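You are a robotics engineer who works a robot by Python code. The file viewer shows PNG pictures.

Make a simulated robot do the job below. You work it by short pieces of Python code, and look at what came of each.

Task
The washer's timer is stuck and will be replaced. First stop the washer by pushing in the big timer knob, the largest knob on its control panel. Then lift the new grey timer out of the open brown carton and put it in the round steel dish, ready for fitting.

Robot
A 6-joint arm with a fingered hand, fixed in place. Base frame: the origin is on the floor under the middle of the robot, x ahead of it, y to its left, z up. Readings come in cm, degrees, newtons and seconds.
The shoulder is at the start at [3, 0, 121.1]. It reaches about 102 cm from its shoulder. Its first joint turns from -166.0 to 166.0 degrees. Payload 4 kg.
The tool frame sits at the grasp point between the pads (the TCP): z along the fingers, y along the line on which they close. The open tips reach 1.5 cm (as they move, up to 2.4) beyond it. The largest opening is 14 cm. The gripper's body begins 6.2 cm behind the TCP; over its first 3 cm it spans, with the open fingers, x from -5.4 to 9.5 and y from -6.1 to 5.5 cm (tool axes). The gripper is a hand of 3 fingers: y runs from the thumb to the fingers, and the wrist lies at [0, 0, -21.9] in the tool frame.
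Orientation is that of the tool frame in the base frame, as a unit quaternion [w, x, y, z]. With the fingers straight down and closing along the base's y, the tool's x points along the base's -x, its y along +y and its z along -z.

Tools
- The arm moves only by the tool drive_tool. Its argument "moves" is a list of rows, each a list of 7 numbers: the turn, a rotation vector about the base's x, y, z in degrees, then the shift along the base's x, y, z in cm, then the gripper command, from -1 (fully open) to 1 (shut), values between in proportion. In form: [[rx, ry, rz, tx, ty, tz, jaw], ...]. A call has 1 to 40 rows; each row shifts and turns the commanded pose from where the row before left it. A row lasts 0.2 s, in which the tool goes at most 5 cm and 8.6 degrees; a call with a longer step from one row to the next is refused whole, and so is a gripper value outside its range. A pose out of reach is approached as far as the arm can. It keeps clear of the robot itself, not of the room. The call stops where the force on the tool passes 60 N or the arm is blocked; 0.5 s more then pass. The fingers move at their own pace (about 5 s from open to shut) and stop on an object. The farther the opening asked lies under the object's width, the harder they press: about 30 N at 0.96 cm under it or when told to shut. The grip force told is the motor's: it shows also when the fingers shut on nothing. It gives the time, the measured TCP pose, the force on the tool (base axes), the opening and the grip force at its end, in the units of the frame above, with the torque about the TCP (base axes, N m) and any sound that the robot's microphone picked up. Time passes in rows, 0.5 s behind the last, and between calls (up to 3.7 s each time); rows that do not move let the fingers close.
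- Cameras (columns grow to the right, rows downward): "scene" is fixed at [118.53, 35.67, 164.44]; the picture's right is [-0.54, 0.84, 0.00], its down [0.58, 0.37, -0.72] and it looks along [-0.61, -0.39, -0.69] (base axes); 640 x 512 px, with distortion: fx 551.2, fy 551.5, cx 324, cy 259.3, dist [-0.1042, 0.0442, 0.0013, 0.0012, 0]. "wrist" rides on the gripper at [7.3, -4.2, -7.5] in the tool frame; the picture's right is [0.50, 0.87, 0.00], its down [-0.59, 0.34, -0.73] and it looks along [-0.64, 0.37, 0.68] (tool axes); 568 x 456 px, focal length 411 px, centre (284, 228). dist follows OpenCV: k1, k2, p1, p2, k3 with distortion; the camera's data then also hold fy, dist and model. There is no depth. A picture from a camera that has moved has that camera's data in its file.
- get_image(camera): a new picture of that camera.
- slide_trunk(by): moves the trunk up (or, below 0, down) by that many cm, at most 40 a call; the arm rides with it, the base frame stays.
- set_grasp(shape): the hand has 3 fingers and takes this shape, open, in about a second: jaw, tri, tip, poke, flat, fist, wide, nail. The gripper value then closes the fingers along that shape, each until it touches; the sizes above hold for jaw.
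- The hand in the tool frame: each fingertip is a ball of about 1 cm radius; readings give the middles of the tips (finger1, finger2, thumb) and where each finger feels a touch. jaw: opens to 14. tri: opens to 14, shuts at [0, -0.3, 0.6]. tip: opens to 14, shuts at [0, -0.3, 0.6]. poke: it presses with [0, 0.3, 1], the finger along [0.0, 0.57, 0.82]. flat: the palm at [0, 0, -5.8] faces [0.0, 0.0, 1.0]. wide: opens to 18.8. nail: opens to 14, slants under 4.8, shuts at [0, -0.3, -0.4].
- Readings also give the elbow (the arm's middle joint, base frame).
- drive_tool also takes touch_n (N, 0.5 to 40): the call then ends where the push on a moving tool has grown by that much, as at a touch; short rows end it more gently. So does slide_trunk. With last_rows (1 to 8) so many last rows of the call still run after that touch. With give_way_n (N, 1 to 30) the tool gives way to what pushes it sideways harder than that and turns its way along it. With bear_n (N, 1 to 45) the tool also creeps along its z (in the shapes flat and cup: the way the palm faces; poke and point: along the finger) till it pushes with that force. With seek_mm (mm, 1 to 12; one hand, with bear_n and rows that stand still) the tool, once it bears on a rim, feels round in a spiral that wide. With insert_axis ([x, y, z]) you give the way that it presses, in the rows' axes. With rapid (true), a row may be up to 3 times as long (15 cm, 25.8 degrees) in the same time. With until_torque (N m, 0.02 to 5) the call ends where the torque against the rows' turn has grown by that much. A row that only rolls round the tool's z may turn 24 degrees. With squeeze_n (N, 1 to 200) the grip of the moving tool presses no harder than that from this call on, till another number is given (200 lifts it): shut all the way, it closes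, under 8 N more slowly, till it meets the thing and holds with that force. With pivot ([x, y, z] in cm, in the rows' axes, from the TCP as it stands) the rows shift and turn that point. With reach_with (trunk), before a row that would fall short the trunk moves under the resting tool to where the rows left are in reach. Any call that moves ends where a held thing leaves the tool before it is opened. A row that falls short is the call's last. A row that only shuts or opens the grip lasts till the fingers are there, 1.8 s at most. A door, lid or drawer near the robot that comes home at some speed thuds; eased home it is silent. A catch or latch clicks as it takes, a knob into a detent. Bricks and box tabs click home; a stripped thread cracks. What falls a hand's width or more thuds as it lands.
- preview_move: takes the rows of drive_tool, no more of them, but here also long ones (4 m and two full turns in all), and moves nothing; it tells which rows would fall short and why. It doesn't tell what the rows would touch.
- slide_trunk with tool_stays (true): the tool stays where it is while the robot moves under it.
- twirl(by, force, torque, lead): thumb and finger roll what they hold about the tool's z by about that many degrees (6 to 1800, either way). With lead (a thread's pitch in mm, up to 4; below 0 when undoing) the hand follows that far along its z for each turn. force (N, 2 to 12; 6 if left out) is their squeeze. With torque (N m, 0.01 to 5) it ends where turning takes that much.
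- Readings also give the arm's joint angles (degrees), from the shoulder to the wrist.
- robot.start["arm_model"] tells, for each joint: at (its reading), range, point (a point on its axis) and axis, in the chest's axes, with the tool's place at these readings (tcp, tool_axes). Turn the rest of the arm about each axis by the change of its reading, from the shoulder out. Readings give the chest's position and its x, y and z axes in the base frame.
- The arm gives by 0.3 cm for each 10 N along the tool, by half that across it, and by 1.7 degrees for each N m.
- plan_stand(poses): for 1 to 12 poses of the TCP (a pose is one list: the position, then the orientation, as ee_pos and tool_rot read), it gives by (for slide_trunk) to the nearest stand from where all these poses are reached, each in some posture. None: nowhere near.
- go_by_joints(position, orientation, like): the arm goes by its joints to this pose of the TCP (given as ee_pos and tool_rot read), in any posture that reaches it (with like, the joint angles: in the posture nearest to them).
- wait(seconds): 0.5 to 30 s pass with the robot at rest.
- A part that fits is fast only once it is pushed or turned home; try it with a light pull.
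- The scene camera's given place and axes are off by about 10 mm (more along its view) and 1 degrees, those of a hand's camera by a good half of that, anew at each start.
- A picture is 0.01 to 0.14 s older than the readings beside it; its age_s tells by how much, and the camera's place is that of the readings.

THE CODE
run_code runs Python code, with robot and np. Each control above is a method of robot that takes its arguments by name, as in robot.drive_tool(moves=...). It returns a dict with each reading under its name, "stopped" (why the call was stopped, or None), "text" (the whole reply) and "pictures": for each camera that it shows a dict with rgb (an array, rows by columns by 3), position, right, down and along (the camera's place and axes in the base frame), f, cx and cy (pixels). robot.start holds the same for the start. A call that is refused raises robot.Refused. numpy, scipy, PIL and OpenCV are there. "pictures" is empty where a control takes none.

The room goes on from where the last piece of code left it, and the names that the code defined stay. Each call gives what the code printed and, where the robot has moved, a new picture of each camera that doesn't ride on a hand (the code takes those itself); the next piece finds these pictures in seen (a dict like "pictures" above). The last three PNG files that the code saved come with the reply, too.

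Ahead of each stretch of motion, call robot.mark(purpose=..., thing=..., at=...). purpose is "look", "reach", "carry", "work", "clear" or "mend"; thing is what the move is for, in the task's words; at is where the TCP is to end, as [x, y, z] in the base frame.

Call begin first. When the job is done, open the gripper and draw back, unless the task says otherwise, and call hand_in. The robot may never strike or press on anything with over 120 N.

Request:
begin()

```text
The code runs in /workdir/runs/start0.
t: 0.0
ee_pos: [31.4, 22.82, 123.84]
tool_rot: [0.0, 0.0, 1.0, 0.0]
force: [-0.3, -1.2, 0.9]
torque: [-0.01, 0.0, -0.02]
gripper_width: 14.01
gripper_force: 0.0
shape: jaw
fingertips: [[6.94, 4.04, 0.68], [-7.03, 3.98, 0.57], [0.03, -7.96, 0.55]]
joint angles: [-38.7, -8.2, 0.0, 109.7, 0.0, 90.0, -51.3]
elbow: [-1.17, -3.08, 157.24]
trunk travel left (down, up): [-21.0, 38.0]
chest position: [-0.01, 0.01, 121.09]
chest axes: [[1.0, 0.0002, -0.0001], [-0.0002, 1.0, -0.0001], [0.0001, 0.0001, 1.0]]
at 0 s; pictures: scene
```

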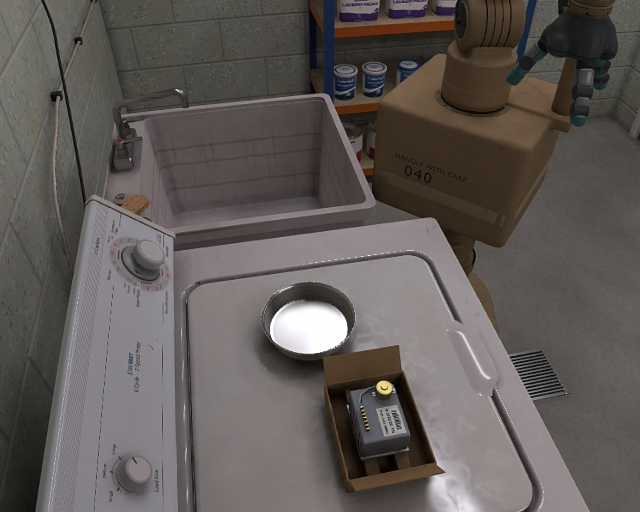

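```python
import numpy as np, cv2
from PIL import Image
s=robot.start
for k,v in s.items():
    if k!='pictures': print(k, v)
for k,v in s['pictures'].items():
    print(k,{a:b for a,b in v.items() if a!='rgb'})
r=robot.get_image(camera='wrist')
print(r['text'])
w0=r['pictures']['wrist']
print({a:b for a,b in w0.items() if a!='rgb'})
Image.fromarray(w0['rgb']).save('w0.png')
sc0=s['pictures']['scene']
Image.fromarray(sc0['rgb']).resize((1280,1024),Image.LANCZOS).save('s0.png')
```

```text
stopped None
text t: 0.0
ee_pos: [31.4, 22.82, 123.84]
tool_rot: [0.0, 0.0, 1.0, 0.0]
force: [-0.3, -1.2, 0.9]
torque: [-0.01, 0.0, -0.02]
gripper_width: 14.01
gripper_force: 0.0
shape: jaw
fingertips: [[6.94, 4.04, 0.68], [-7.03, 3.98, 0.57], [0.03, -7.96, 0.55]]
joint angles: [-38.7, -8.2, 0.0, 109.7, 0.0, 90.0, -51.3]
elbow: [-1.17, -3.08, 157.24]
trunk travel left (down, up): [-21.0, 38.0]
chest position: [-0.01, 0.01, 121.09]
chest axes: [[1.0, 0.0002, -0.0001], [-0.0002, 1.0, -0.0001], [0.0001, 0.0001, 1.0]]
t 0.0
ee_pos [31.4, 22.82, 123.84]
tool_rot [0.0, 0.0, 1.0, 0.0]
force [-0.3, -1.2, 0.9]
torque [-0.01, 0.0, -0.02]
gripper_width 14.01
gripper_force 0.0
shape jaw
fingertips [[6.94, 4.04, 0.68], [-7.03, 3.98, 0.57], [0.03, -7.96, 0.55]]
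joint angles [-38.7, -8.2, 0.0, 109.7, 0.0, 90.0, -51.3]
elbow [-1.17, -3.08, 157.24]
trunk travel left (down, up) [-21.0, 38.0]
chest position [-0.01, 0.01, 121.09]
chest axes [[1.0, 0.0002, -0.0001], [-0.0002, 1.0, -0.0001], [0.0001, 0.0001, 1.0]]
arm_model {'at': [-38.67, -8.21, 0.0, 109.7, -0.01, 90.0, -51.34], 'range': [[-164.0, 164.0], [-52.0, 84.0], [0.0, 0.0], [28.0, 167.0], [-164.0, 164.0], [-115.0, 115.0], [-172.0, 172.0]], 'point': [[2.99, -0.01, -16.54], [2.99, -0.01, 0.02], [1.77, -0.99, 10.83], [-1.07, -3.26, 36.05], [23.63, 16.5, 24.73], [31.43, 22.75, 24.73], [31.43, 22.75, 18.23]], 'axis': [[0.0001, 0.0001, -1.0], [0.0, 0.0, 0.0], [0.0, 0.0, 0.0], [0.0, 0.0, 0.0], [0.7808, 0.6249, 0.0001], [-0.6248, 0.7807, -0.0001], [0.0002, 0.0, -1.0]], 'slides': [False, False, False, False, False, False, False], 'tcp': [31.44, 22.75, 2.83], 'tool_axes': [[-1.0, -0.0002, -0.0002], [-0.0002, 1.0, 0.0], [0.0002, 0.0, -1.0]]}
scene {'position': array([118.53,  35.67, 164.44]), 'right': array([-0.5385,  0.8426,  0.    ]), 'down': array([ 0.5807,  0.3711, -0.7246]), 'along': array([-0.6106, -0.3902, -0.6891]), 'f': 551.2, 'cx': 324.0, 'cy': 259.3, 'fy': 551.5, 'dist': array([-0.1042,  0.0442,  0.0013,  0.0012,  0.    ]), 'model': 'radial', 'age_s': 0.049}
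wrist {'position': array([ 24.29,  18.56, 131.33]), 'right': array([-4.997e-01,  8.662e-01,  3.000e-04]), 'down': array([0.5882, 0.339 , 0.7342]), 'along': array([ 0.6359,  0.367 , -0.6789]), 'f': 411.4, 'cx': 284.0, 'cy': 228.0, 'age_s': 0.025}
taken
{'position': array([ 24.29,  18.56, 131.32]), 'right': array([-4.995e-01,  8.663e-01,  2.000e-04]), 'down': array([0.5883, 0.339 , 0.7342]), 'along': array([ 0.6359,  0.3669, -0.6789]), 'f': 411.4, 'cx': 284.0, 'cy': 228.0, 'age_s': 0.037}
at 2 s; pictures: w0.png, s0.png
```

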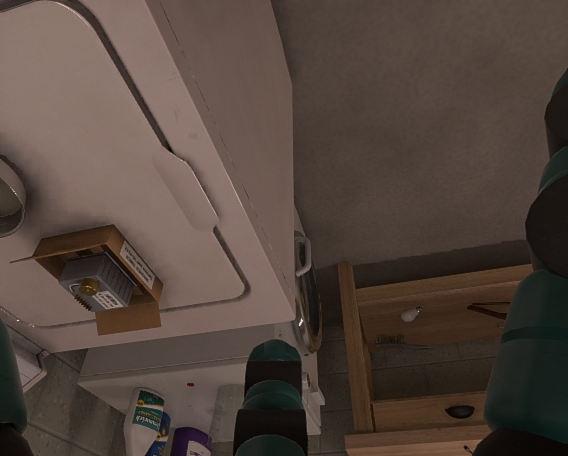

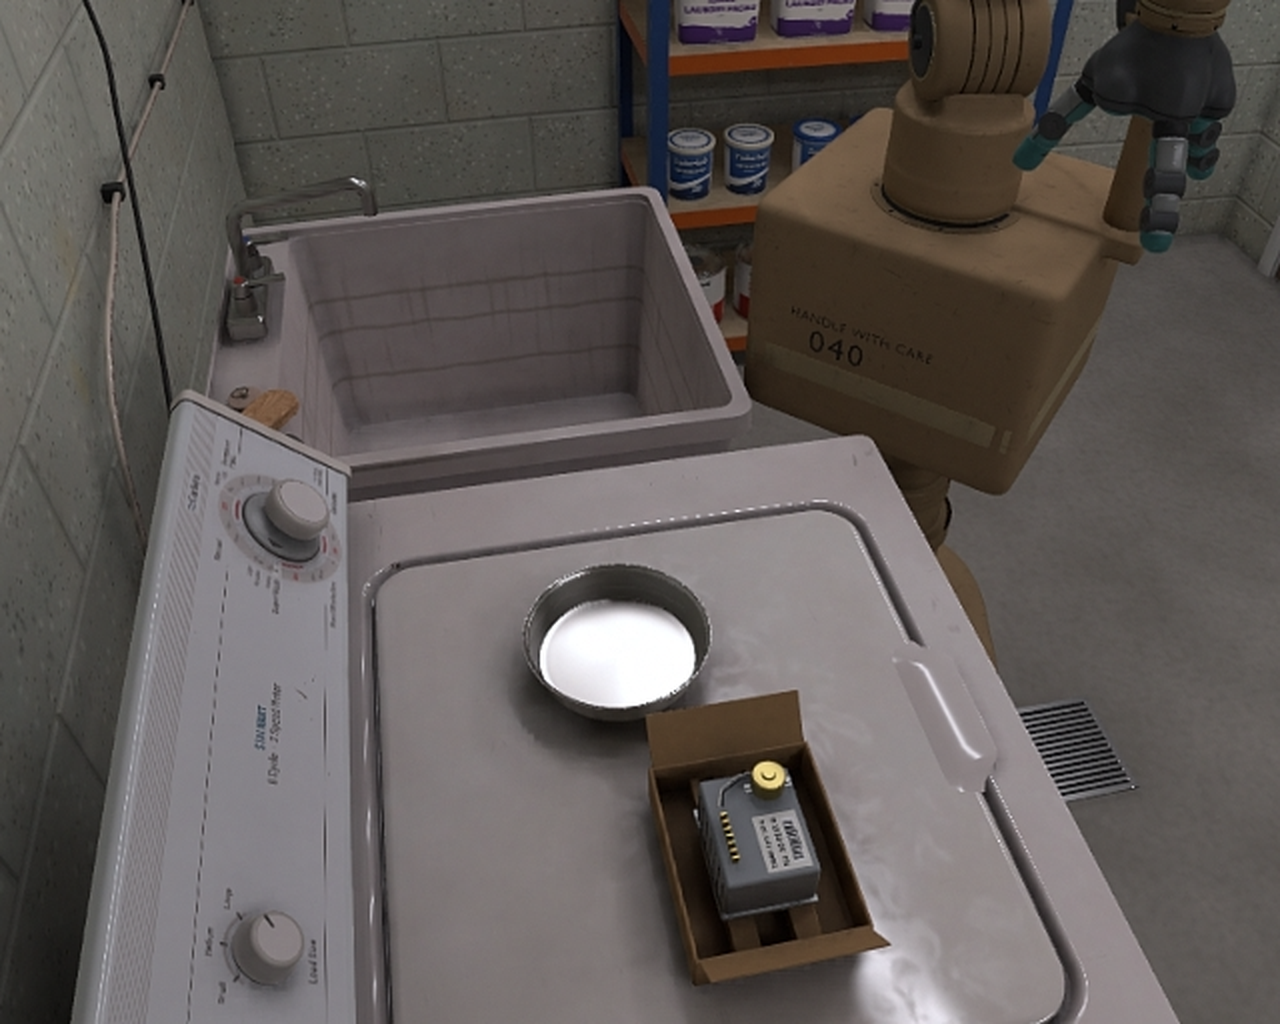

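```python
def ray(c,u,v):
    if 'dist' in c:
        K=np.array([[c['f'],0,c['cx']],[0,c.get('fy',c['f']),c['cy']],[0,0,1.]])
        p=cv2.undistortPoints(np.array([[[u,v]]],float),K,np.array(c['dist']))[0,0]
    else: p=[(u-c['cx'])/c['f'],(v-c['cy'])/c['f']]
    d=np.array(c['right'])*p[0]+np.array(c['down'])*p[1]+np.array(c['along'])
    return np.array(c['position'],float),d/np.linalg.norm(d)
def proj(c,P):
    P=np.atleast_2d(np.array(P,float))-c['position']
    X=np.stack([P@c['right'],P@c['down'],P@c['along']],1)
    K=np.array([[c['f'],0,c['cx']],[0,c.get('fy',c['f']),c['cy']],[0,0,1.]])
    uv,_=cv2.projectPoints(X,np.zeros(3),np.zeros(3),K,np.array(c.get('dist',np.zeros(5)),float))
    return uv[:,0]
def onz(c,u,v,z):
    o,d=ray(c,u,v); return o+d*(z-o[2])/d[2]
def tri(obs):
    A=np.zeros((3,3));b=np.zeros(3);R=[]
    for c,u,v in obs:
        o,d=ray(c,u,v);M=np.eye(3)-np.outer(d,d);A+=M;b+=M@o;R.append((o,M))
    P=np.linalg.solve(A,b)
    return P.round(2),[round(float(np.linalg.norm(M@(P-o))),2) for o,M in R]
def crop(c,x0,y0,x1,y1,k,name,gain=1.0,step=10,pts=None):
    im=c['rgb'][y0:y1,x0:x1].astype(np.float32)*gain
    im=cv2.resize(np.clip(im,0,255).astype(np.uint8),None,fx=k,fy=k,interpolation=cv2.INTER_CUBIC)
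    im=np.ascontiguousarray(im)
    for x in range((x0+step-1)//step*step,x1,step):
        X=int((x-x0+.5)*k); cv2.line(im,(X,0),(X,8),(255,255,0),1); cv2.putText(im,str(x),(X-12,20),0,0.38,(255,255,0),1)
    for y in range((y0+step-1)//step*step,y1,step):
        Y=int((y-y0+.5)*k); cv2.line(im,(0,Y),(8,Y),(255,255,0),1); cv2.putText(im,str(y),(10,Y+4),0,0.38,(255,255,0),1)
    if pts is not None:
        for u,v in pts: cv2.circle(im,(int((u-x0+.5)*k),int((v-y0+.5)*k)),2,(0,255,0),-1)
    Image.fromarray(im).save(name)
crop(sc0,310,335,460,500,7,'a.png',1.5)
crop(w0,0,205,180,345,6,'b.png',1.8)
crop(sc0,80,190,200,310,8,'c.png',1.3)
```

```text
at 2 s; pictures: a.png, b.png, c.png
```

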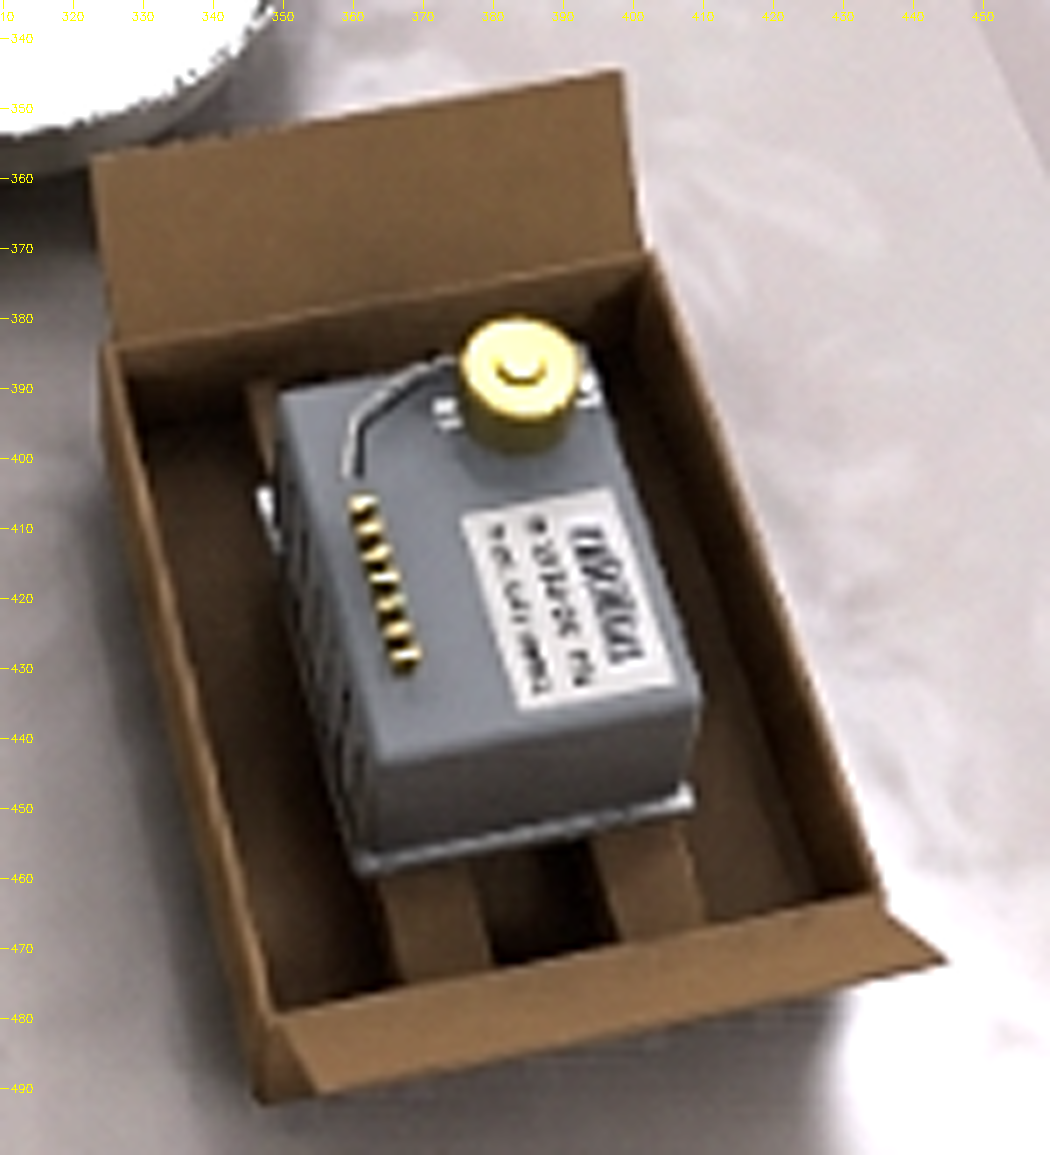

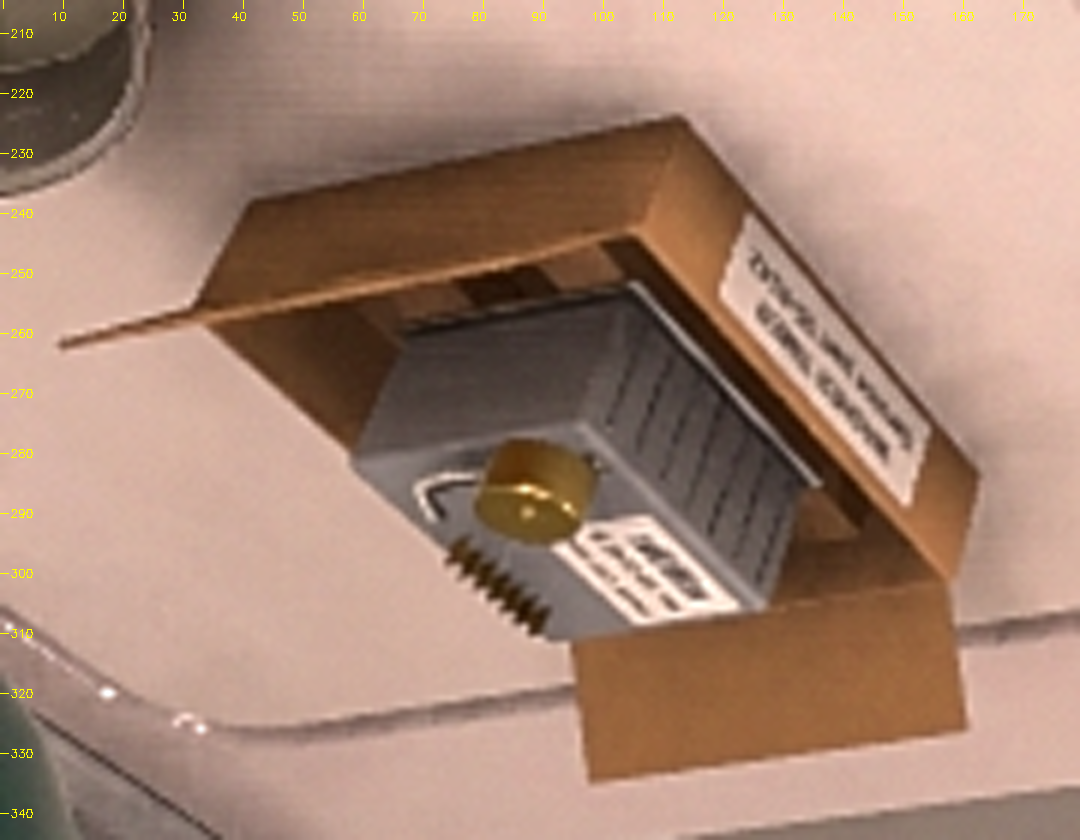

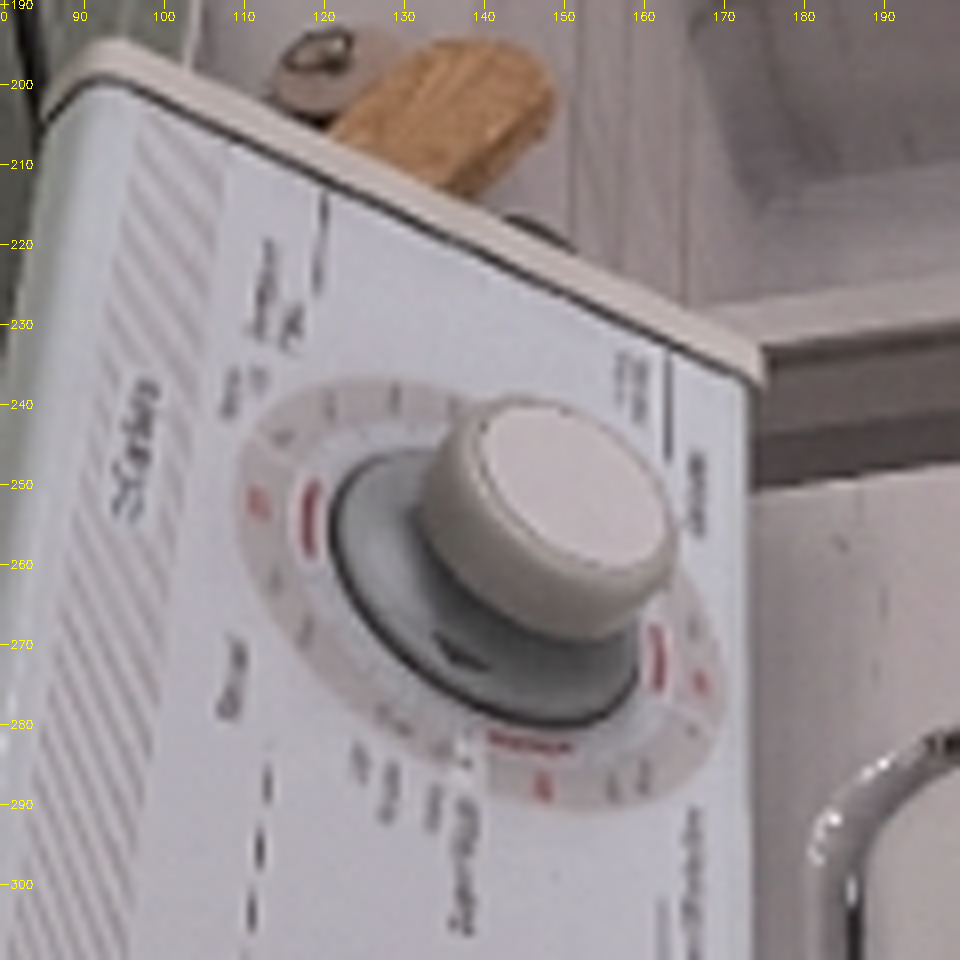

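```python
A=lambda x,y:(310+x/7-.5,335+y/7-.5)
B=lambda x,y:(0+x/6-.5,205+y/6-.5)
C=lambda x,y:(80+x/8-.5,190+y/8-.5)
pairs={
'motor top':(A(521,362),B(528,512)),
'flapfar L tip':(A(91,160),B(60,346)),
'flapnear R tip':(A(948,962),B(968,729)),
'flapnear L tip':(A(322,1094),B(590,783)),
'rim near R':(A(880,893),B(951,581)),
'rim far R':(A(652,251),B(636,233)),
'rim far L':(A(105,345),B(193,313)),
'timer top near R':(A(702,700),B(762,606)),
'timer top far L':(A(277,392),B(353,462)),
'timer top near L':(A(378,765),B(553,640)),
'timer base near R':(A(693,800),B(821,484)),
'label near L':(A(522,711),B(640,623)),
'label near R':(A(677,684),B(738,607)),
'label far R':(A(609,488),B(650,517)),
}
P={}
for k,(a,b) in pairs.items():
    P[k],e=tri([(sc0,*a),(w0,*b)]);print(k,P[k],e)
crop(sc0,400,200,620,512,3,'a.png',1.3,20)
crop(w0,0,0,320,360,3,'b.png',1.6,20)
crop(sc0,250,270,370,370,8,'c.png',1.2)
```

```text
motor top [77.98 19.18 99.52] [0.4, 0.4]
flapfar L tip [77.86  9.17 98.7 ] [0.26, 0.26]
flapnear R tip [84.54 31.34 98.47] [0.51, 0.51]
flapnear L tip [92.5  23.18 98.45] [0.38, 0.38]
rim near R [82.46 29.56 95.61] [0.45, 0.45]
rim far R [71.74 19.23 95.85] [0.48, 0.48]
rim far L [79.9  10.82 95.73] [0.24, 0.24]
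timer top near R [81.92 25.17 98.02] [0.52, 0.52]
timer top far L [80.33 15.16 98.09] [0.26, 0.26]
timer top near L [86.28 20.81 97.96] [0.35, 0.35]
timer base near R [81.86 25.56 94.23] [0.38, 0.38]
label near L [83.99 22.56 98.17] [0.38, 0.38]
label near R [81.97 24.64 98.19] [0.53, 0.53]
label far R [78.88 21.72 98.28] [0.4, 0.4]
at 2 s; pictures: a.png, b.png, c.png
```

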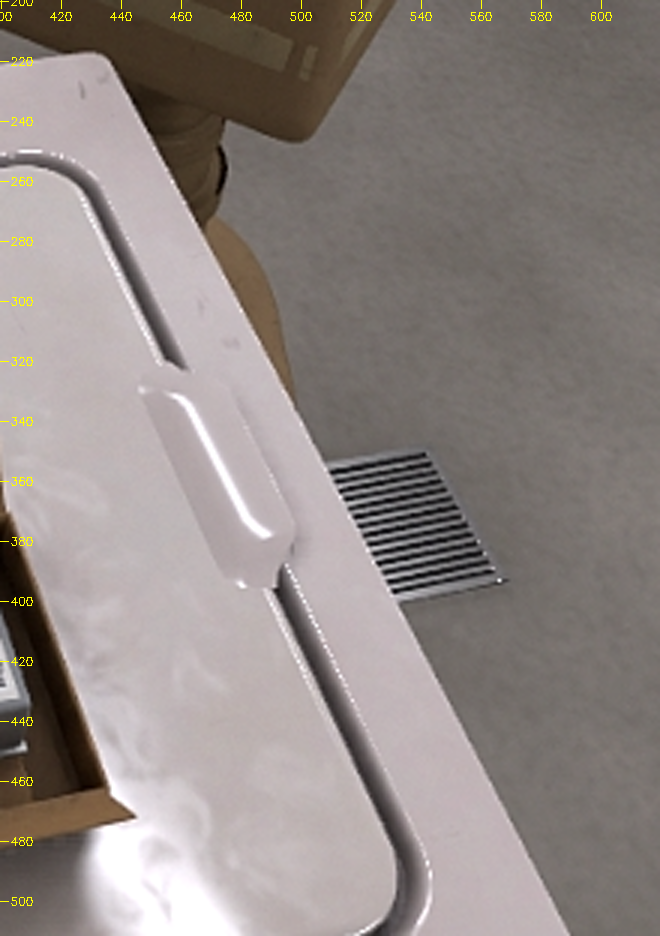

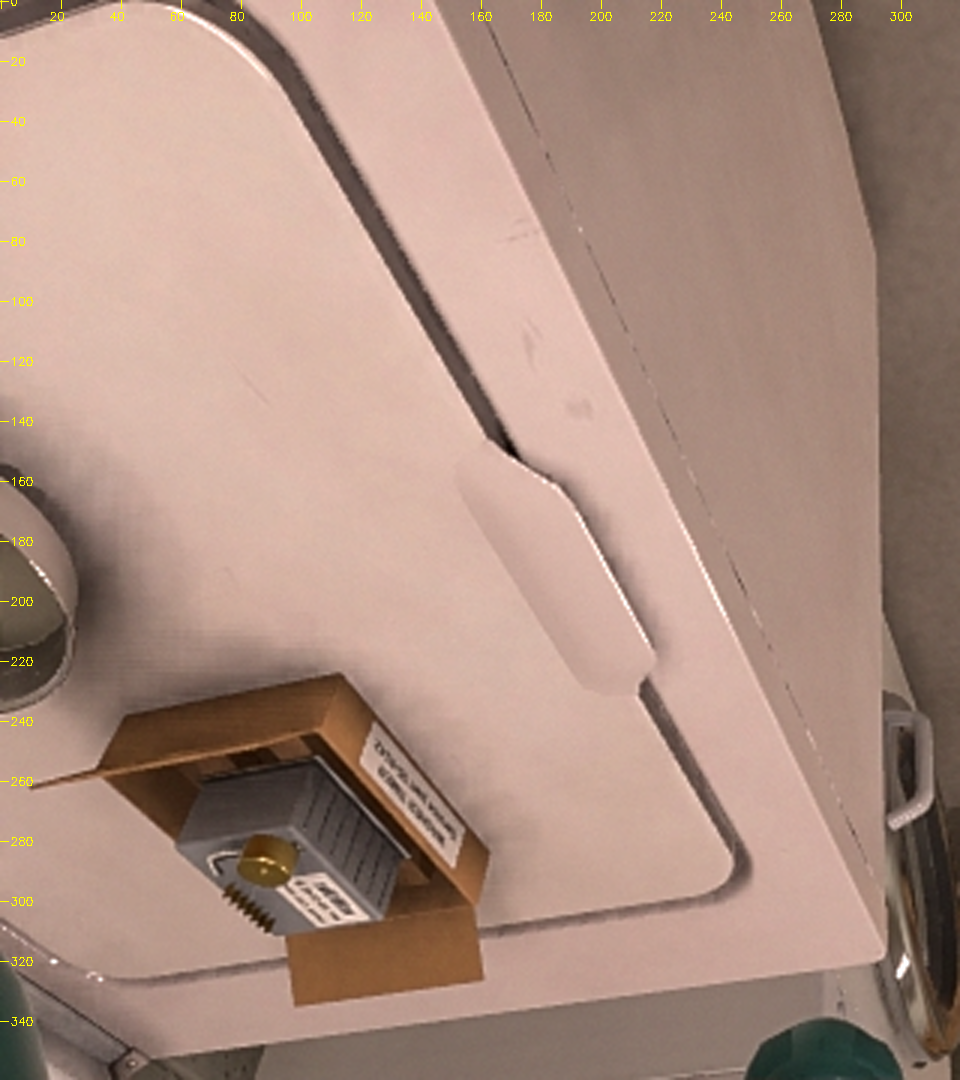

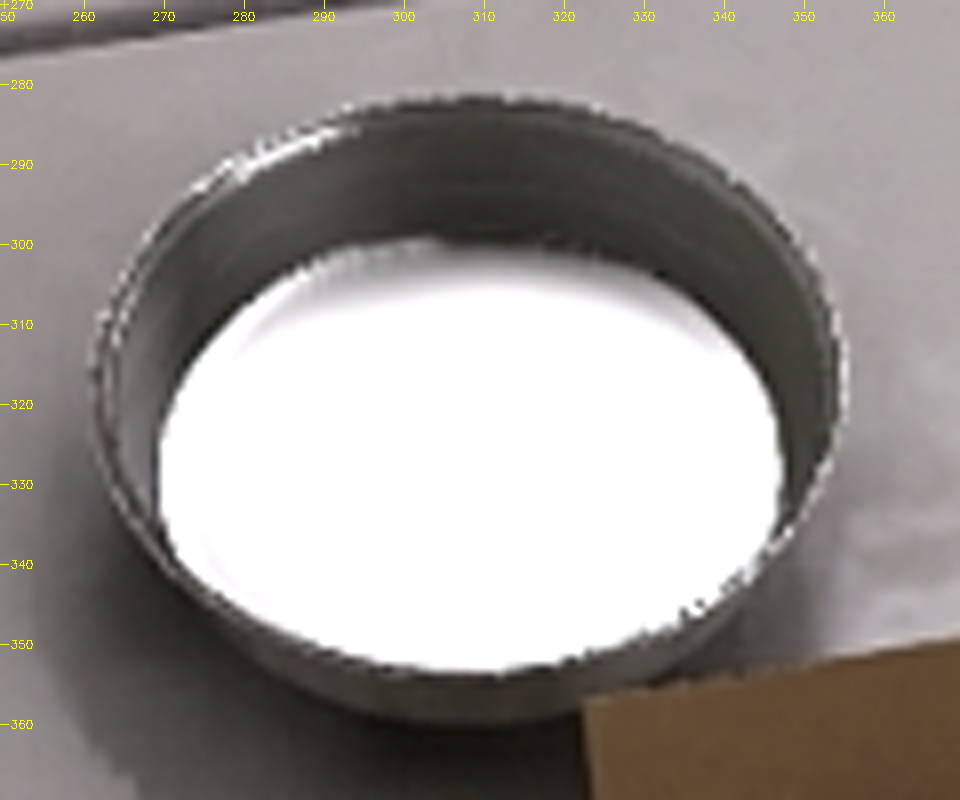

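```python
A2=lambda x,y:(400+x/3-.5,200+y/3-.5)
B2=lambda x,y:(x/3-.5,y/3-.5)
pairs2={'smudge':(A2(231,343),B2(580,407)),'sm2':(A2(201,306),B2(530,343)),'h1':(A2(178,368),B2(511,453)),'h2':(A2(281,580),B2(645,688))}
for k,(a,b) in pairs2.items():
    P[k],e=tri([(sc0,*a),(w0,*b)]);print(k,P[k],e)
# box bottom corners vs rim
for z in (91,91.5,92,92.5):
    print(z,onz(w0,*B(682,115),z).round(1),onz(w0,*B(980,472),z).round(1),onz(w0,*B(250,202),z).round(1))
z=91.5
for n,uv in {'front far':(436,219),'front near':(590,511),'panel base far':(174,251),'panel base near':(178,511),'groove far':(186,300),'groove near':(194,511)}.items():
    print(n,onz(sc0,*uv,z).round(1))
print(onz(w0,145,0,z),onz(w0,294,316,z))
for z in (98,100,102,104,106,108): print(z,onz(sc0,*C(570,485),z).round(1),onz(sc0,138,469,z).round(1))
D=lambda x,y:(250+x/8-.5,270+y/8-.5)
rim=[D(90,390),D(470,96),D(850,385),D(470,680),D(200,185),D(740,180),D(200,600),D(750,575)]
def circ(Q):
    Q=np.array(Q)[:,:2];M=np.c_[2*Q,np.ones(len(Q))];x=np.linalg.lstsq(M,(Q**2).sum(1),rcond=None)[0];R=np.sqrt(x[2]+x[0]**2+x[1]**2);return x[:2].round(2),round(R,2),(np.linalg.norm(Q-x[:2],axis=1)-R).round(2)
for z in (94,95,96): print(z,circ([onz(sc0,*p,z) for p in rim]))
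```

```text
smudge [52.31 23.79 92.6 ] [0.72, 0.72]
sm2 [50.58 21.25 92.68] [0.7, 0.7]
h1 [55.64 22.07 92.59] [0.55, 0.55]
h2 [65.8  31.96 92.29] [0.65, 0.65]
91 [73.4 18.8 91. ] [84.2 29.5 91. ] [82.  10.3 91. ]
91.5 [72.8 18.8 91.5] [83.4 29.3 91.5] [81.2 10.4 91.5]
92 [72.2 18.8 92. ] [82.7 29.2 92. ] [80.5 10.5 92. ]
92.5 [71.6 18.8 92.5] [81.9 29.1 92.5] [79.8 10.6 92.5]
front far [31.   7.5 91.5]
front near [75.8 50.3 91.5]
panel base far [ 67.8 -31.8  91.5]
panel base near [104.9   4.   91.5]
groove far [ 76.2 -20.8  91.5]
groove near [103.7   5.8  91.5]
[41.84185748 14.39147467 91.5       ] [81.48874967 53.69662869 91.5       ]
98 [ 74.4 -29.5  98. ] [105.   -1.1  98. ]
100 [ 75.8 -27.6 100. ] [105.4   0.  100. ]
102 [ 77.1 -25.6 102. ] [105.8   1.1 102. ]
104 [ 78.4 -23.7 104. ] [106.2   2.2 104. ]
106 [ 79.7 -21.7 106. ] [106.6   3.3 106. ]
108 [ 81.1 -19.7 108. ] [107.    4.4 108. ]
94 (array([69.11,  0.91]), np.float64(7.97), array([-0.05,  0.02,  0.02,  0.04,  0.  , -0.  ,  0.04, -0.07]))
95 (array([69.82,  1.41]), np.float64(7.85), array([-0.05,  0.02,  0.02,  0.04,  0.  , -0.  ,  0.04, -0.07]))
96 (array([70.52,  1.9 ]), np.float64(7.74), array([-0.05,  0.02,  0.02,  0.04,  0.  , -0.  ,  0.04, -0.06]))
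at 2 s; pictures: none, as the robot has not moved
```

```python
th=np.radians(43.9);U=np.array([np.cos(th),np.sin(th),0]);V=np.array([np.sin(th),-np.cos(th),0]);Z=np.array([0,0,1.])
def onp(c,u,v,p0,n):
    o,d=ray(c,u,v); return o+d*((p0-o)@n)/(d@n)
uvz=lambda p:np.array([p@U,p@V,p[2]]).round(2)
b=onz(sc0,*C(752,492),92.2);print(uvz(b))
b2=onz(sc0,178,511,92.2);print(uvz(b2))
e0=onp(sc0,*C(752,385),b,V);print(uvz(e0))
e0=onp(sc0,*C(752,385),b,U);print(uvz(e0))
e1=onp(sc0,*C(130,88),b,U);print(uvz(e1))
d=uvz(e1)-uvz(e0);print('slope',np.degrees(np.arctan2(d[2],d[1])))
ring=[C(*p) for p in [(237,490),(255,425),(310,385),(380,375),(450,385),(700,600),(722,680),(705,755),(650,802),(590,812),(520,803),(420,757),(330,682),(265,590)]]
face=[C(*p) for p in [(478,440),(490,410),(530,400),(580,413),(630,450),(660,495),(665,535),(645,560),(605,566),(555,550),(510,512),(485,472)]]
for sl in range(30,70,4):
    a=np.radians(sl);n=-V*np.sin(a)+Z*np.cos(a);W=V*np.cos(a)+Z*np.sin(a)
    out=[]
    for pts in (ring,face):
        Q=np.array([onp(sc0,*p,e0,n) for p in pts]);c,R,res=circ(np.c_[Q@U,Q@W]);out.append((c,R,round(res.std()/R,3)))
    print(sl,out)
crop(sc0,20,180,220,512,3,'a.png',1.3,20)
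```

```text
[27.58 69.89 92.2 ]
[78.7 69.7 92.2]
[23.58 69.89 92.22]
[27.58 69.27 95.56]
[ 27.58  80.99 106.35]
slope 42.634172010153314
30 [(array([ 36.61, 113.7 ]), np.float64(6.02), np.float64(0.098)), (array([ 32.67, 111.98]), np.float64(2.37), np.float64(0.101))]
34 [(array([ 37.16, 116.95]), np.float64(5.94), np.float64(0.075)), (array([ 33.03, 115.17]), np.float64(2.36), np.float64(0.074))]
38 [(array([ 37.71, 119.69]), np.float64(5.89), np.float64(0.049)), (array([ 33.4 , 117.85]), np.float64(2.37), np.float64(0.044))]
42 [(array([ 38.29, 121.9 ]), np.float64(5.87), np.float64(0.02)), (array([ 33.8 , 120.01]), np.float64(2.39), np.float64(0.015))]
46 [(array([ 38.89, 123.58]), np.float64(5.89), np.float64(0.017)), (array([ 34.23, 121.63]), np.float64(2.44), np.float64(0.027))]
50 [(array([ 39.52, 124.73]), np.float64(5.96), np.float64(0.052)), (array([ 34.69, 122.74]), np.float64(2.5), np.float64(0.062))]
54 [(array([ 40.2 , 125.36]), np.float64(6.09), np.float64(0.092)), (array([ 35.2 , 123.31]), np.float64(2.59), np.float64(0.099))]
58 [(array([ 40.92, 125.49]), np.float64(6.3), np.float64(0.133)), (array([ 35.78, 123.38]), np.float64(2.71), np.float64(0.138))]
62 [(array([ 41.71, 125.13]), np.float64(6.59), np.float64(0.176)), (array([ 36.43, 122.94]), np.float64(2.87), np.float64(0.176))]
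66 [(array([ 42.57, 124.33]), np.float64(7.0), np.float64(0.218)), (array([ 37.19, 122.05]), np.float64(3.08), np.float64(0.215))]
at 2 s; pictures: a.png
```

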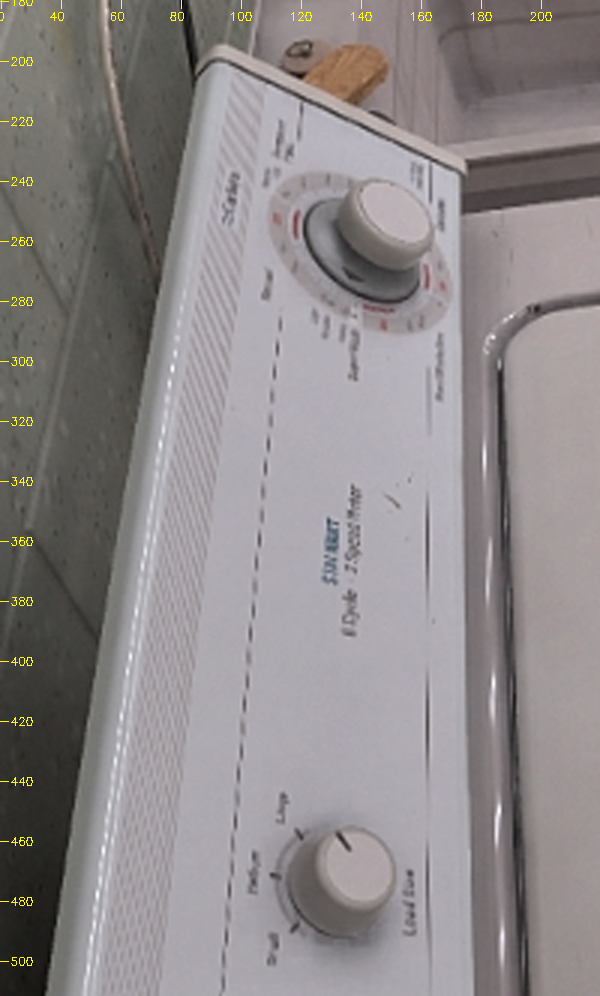

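```python
from scipy.spatial.transform import Rotation as Rot, Slerp
a=np.radians(43.5);n=-V*np.sin(a)+Z*np.cos(a);W=V*np.cos(a)+Z*np.sin(a)
e0b=onp(sc0,*C(752,385),b+0.8*U,U)
Q=np.array([onp(sc0,*p,e0b,n) for p in ring]);c,R,res=circ(np.c_[Q@U,Q@W]);rc=c[0]*U+c[1]*W+(e0b@n)*n;print('ring',rc,R)
for h in (2,2.5,3,3.5,4,4.5):
    Q=np.array([onp(sc0,*p,e0b+h*n,n) for p in face]);c2,R2,res=circ(np.c_[Q@U,Q@W]);print(h,c2-c,R2,(c2[0]*U+c2[1]*W+(e0b@n+h)*n).round(2))
print(n,W)
import inspect
print([m for m in dir(robot) if not m.startswith('_')])
```

```text
ring [ 79.46290594 -26.04130026 100.70548841] 5.81
2 [-1.91 -0.76] 2.3 [ 76.75 -25.98 101.63]
2.5 [-1.26 -0.47] 2.28 [ 77.13 -25.43 102.2 ]
3 [-0.62 -0.19] 2.26 [ 77.49 -24.88 102.75]
3.5 [0.03 0.1 ] 2.24 [ 77.86 -24.34 103.31]
4 [0.68 0.38] 2.22 [ 78.23 -23.78 103.87]
4.5 [1.33 0.67] 2.2 [ 78.61 -23.24 104.43]
[-0.47730632  0.49599465  0.72537437] [ 0.50297592 -0.52266931  0.68835458]
['Refused', 'start']
at 2 s; pictures: none, as the robot has not moved
```

```python
def q2R(q): return Rot.from_quat([q[1],q[2],q[3],q[0]])
def R2q(R): x,y,z,w=R.as_quat(); return [float(w),float(x),float(y),float(z)]
def lean(H,t):
    t=np.radians(t); y=H*np.cos(t)+Z*np.sin(t); z=H*np.sin(t)-Z*np.cos(t)
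    return Rot.from_matrix(np.c_[np.cross(y,z),y,z])
def ease(N,ramp=3):
    w=np.minimum(1,np.minimum((np.arange(N)+.7)/ramp,(N-np.arange(N)-.3)/ramp)); return np.r_[0,np.cumsum(w)/w.sum()]
def rows_path(ctrl,R0,R1,j0,j1=None,vmax=4.0,wmax=7.5,rot_span=(0,1),jaw_span=(0,1)):
    # bezier through control points, eased
    from math import comb
    j1=j0 if j1 is None else j1
    ctrl=np.array(ctrl,float);m=len(ctrl)-1;tt=np.linspace(0,1,400)
    Pp=sum(comb(m,i)*(tt**i*(1-tt)**(m-i))[:,None]*ctrl[i] for i in range(m+1))
    L=np.r_[0,np.cumsum(np.linalg.norm(np.diff(Pp,axis=0),axis=1))]
    rv=(R1*R0.inv()).as_rotvec(degrees=True)
    for N in range(2,41):
        s=ease(N);Ps=np.stack([np.interp(s*L[-1],L,Pp[:,k]) for k in range(3)],1)
        sr=np.clip((s-rot_span[0])/(rot_span[1]-rot_span[0]),0,1);sj=np.clip((s-jaw_span[0])/(jaw_span[1]-jaw_span[0]),0,1)
        dP=np.diff(Ps,axis=0);dR=np.diff(sr)[:,None]*rv
        if np.linalg.norm(dP,axis=1).max()<=vmax and np.linalg.norm(dR,axis=1).max()<=wmax: break
    return np.c_[dR,dP,j0+(j1-j0)*sj[1:]].round(4).tolist()
cur=robot.start
pos=lambda:np.array(cur['ee_pos'],float)
rot=lambda:q2R(cur['tool_rot'])
K=np.array([77.8,-24.4,103.3]);Rp=lean(V,17);tipT=np.array([0,.3,1.])
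stand=K+9*n-Rp.apply(tipT)
rows=rows_path([pos(),stand+12*n,stand],rot(),Rp,-1,rot_span=(0,.93))
print(len(rows),stand)
print(robot.preview_move(moves=rows+[[0,0,0,*(-12*n),-1]])['text'])
Tc=np.array([81.1,20.2,97.0])
for t in (0,8,10,12,14,16):
    print(t,robot.plan_stand(poses=[[*map(float,Tc-0.4*U),*R2q(lean(U,t))]])['text'])
```

```text
23 [ 73.10258099 -19.51865941 110.69696258]
every row is in reach
fingertips at the last pose, as now bent (base frame): [[86.7, -23.6, 102.6], [76.6, -33.3, 102.6], [73.7, -20.1, 99.1]]
0 by: None
8 by: None
10 by: None
12 by: None
14 by: 0.0
16 by: 0.0
at 6 s; pictures: scene
```

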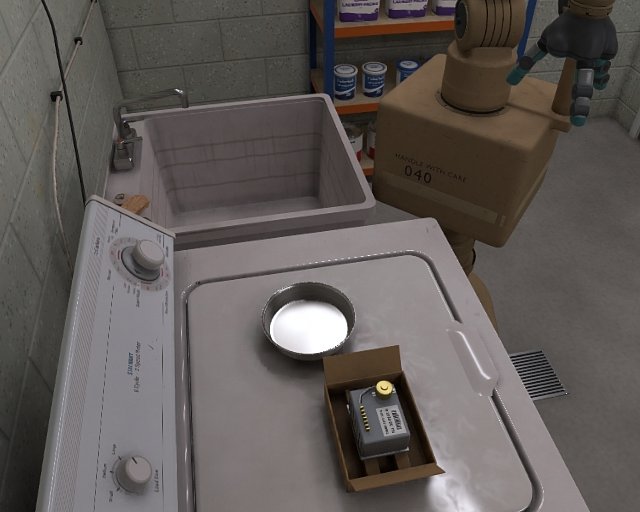

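```python
robot.mark(purpose='reach',thing='big timer knob',at=[float(x) for x in stand])
cur=robot.set_grasp(shape='poke');print(cur['text'])
rows=rows_path([pos(),stand+12*n,stand],rot(),Rp,-1,rot_span=(0,.93))
cur=robot.drive_tool(moves=rows);print(cur['text'])
w1=robot.get_image(camera='wrist')['pictures']['wrist']
sc1=robot.get_image(camera='scene')['pictures']['scene']
st1=cur
crop(w1,0,0,568,456,2,'a.png',1.4,40,pts=proj(w1,[K,rc]))
```

```text
t: 7.8
ee_pos: [31.4, 22.81, 123.84]
tool_rot: [0.0, 0.0, 1.0, 0.0]
force: [0.3, 0.6, -0.9]
torque: [-0.01, -0.01, 0.01]
gripper_width: 0.0
gripper_force: 0.0
shape: poke
fingertips: [[2.94, 1.6, -1.78], [-2.92, 1.63, -1.71], [0.05, -0.36, 0.02]]
joint angles: [-38.7, -8.2, 0.0, 109.7, 0.0, 90.0, -51.3]
elbow: [-1.17, -3.08, 157.24]
trunk travel left (down, up): [-21.0, 38.0]
chest position: [-0.01, 0.01, 121.09]
chest axes: [[1.0, 0.0, -0.0001], [0.0, 1.0, -0.0001], [0.0001, 0.0001, 1.0]]
t: 13.1
ee_pos: [73.08, -19.66, 110.57]
tool_rot: [0.136, 0.918, 0.369, 0.057]
force: [-0.3, -0.3, 0.6]
torque: [-0.01, -0.02, 0.01]
gripper_width: 0.0
gripper_force: 0.0
shape: poke
fingertips: [[3.01, 1.84, -1.87], [-2.99, 1.82, -1.79], [0.05, -0.36, 0.02]]
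joint angles: [13.0, 47.4, 0.0, 114.9, -9.3, 75.7, 34.4]
elbow: [29.13, -6.09, 145.69]
joints allow a turn about the tool's z of: [130.0, -200.0]
trunk travel left (down, up): [-21.0, 38.0]
chest position: [0.01, 0.0, 121.09]
chest axes: [[1.0, 0.0, -0.0003], [0.0, 1.0, 0.0], [0.0003, 0.0, 1.0]]
at 14 s; pictures: scene, a.png
```

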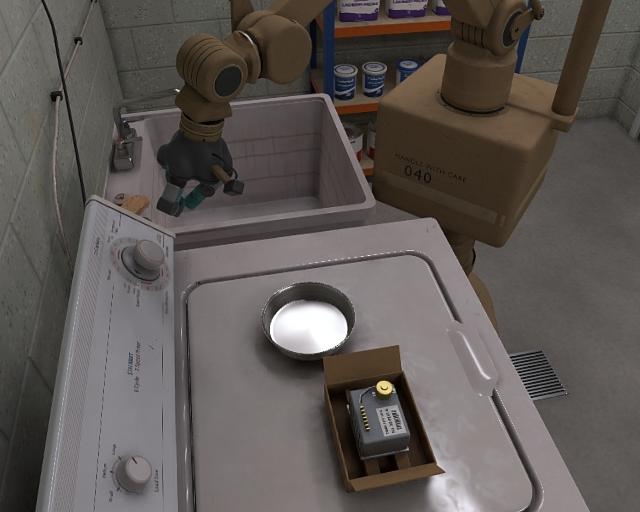

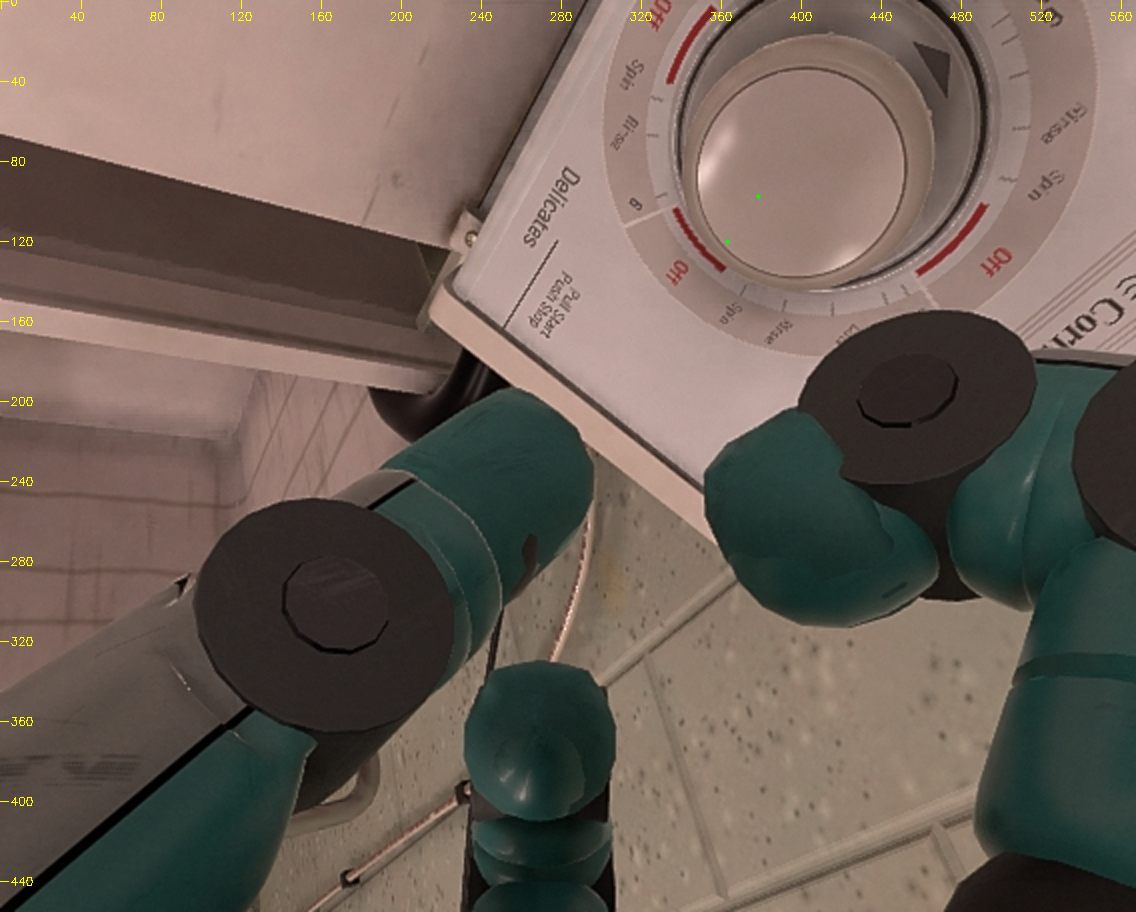

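```python
E=lambda x,y:(x/2-.5,y/2-.5)
pairs3={'knob':(C(572,483),E(801,172)),
'red1 a':(C(316,481),E(918,273)),'red1 b':(C(310,557),E(985,205)),
'red2 a':(C(655,625),E(724,269)),'red2 b':(C(658,692),E(676,209)),
'red3 a':(C(573,747),E(670,83)),'red3 b':(C(488,738),E(714,7)),
'line a':(C(668,349),E(504,327)),'line b':(C(668,462),E(558,240))}
for k,(a_,b_) in pairs3.items():
    P[k],e=tri([(sc0,*a_),(w1,*b_)]);print(k,P[k],e)
Qp=np.array([P[k] for k in pairs3 if k!='knob']);u_,s_,vt=np.linalg.svd(Qp-Qp.mean(0));print(vt[2],s_,(P['knob']-Qp.mean(0))@vt[2])
# knuckle in tool frame
def totool(c,st):
    R=q2R(st['tool_rot']).inv();d=dict(c);d['position']=R.apply(c['position']-np.array(st['ee_pos']))
    for k in('right','down','along'): d[k]=R.apply(c[k])
    return d
wt=totool(w1,st1);print(wt['position'],wt['right'],wt['down'],wt['along'])
nn=np.array([.5,-.866,0])
for p in (E(910,390),E(1175,450)): print(onp(wt,*p,nn*1.1,nn)-nn*1.1)
print(proj(wt,st1['fingertips'])*2)
tipsW=rot().apply(st1['fingertips'])+pos()
crop(sc1,140,120,260,290,6,'a.png',1.8,pts=proj(sc1,tipsW))
st0=robot.start
crop(sc0,490,0,630,140,7,'b.png',1.8,pts=proj(sc0,q2R(st0['tool_rot']).apply(st0['fingertips'])+st0['ee_pos']))
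```

```text
knob [ 79.07 -22.31 104.8 ] [0.41, 0.41]
red1 a [ 81.91 -26.88 104.74] [0.42, 0.42]
red1 b [ 83.39 -25.47 104.61] [0.37, 0.37]
red2 a [ 77.93 -23.66 102.04] [2.02, 2.02]
red2 b [ 77.59 -24.97  98.59] [1.77, 1.77]
red3 a [ 78.85 -25.68  95.53] [0.02, 0.02]
red3 b [ 80.54 -24.61  96.83] [1.3, 1.3]
line a [ 71.82 -28.06 100.39] [0.39, 0.39]
line b [ 74.2  -25.85 100.05] [0.27, 0.27]
[ 0.19224003 -0.96791798 -0.16179789] [11.09830307  7.96251555  3.01831122] -3.798721440572705
[ 7.3691493  -4.13491203 -7.46871081] [ 5.00723700e-01  8.65611126e-01 -2.74766897e-04] [-0.58602894  0.33869094 -0.736149  ] [-0.63704594  0.3687389   0.67690912]
[ 3.86562538  2.23188532 -1.76955383]
[ 5.19687941  3.00050774 -3.26029236]
[[848.30457018 498.85239425]
 [565.78700769 710.36222392]
 [538.46295576 460.06488499]]
at 14 s; pictures: a.png, b.png
```

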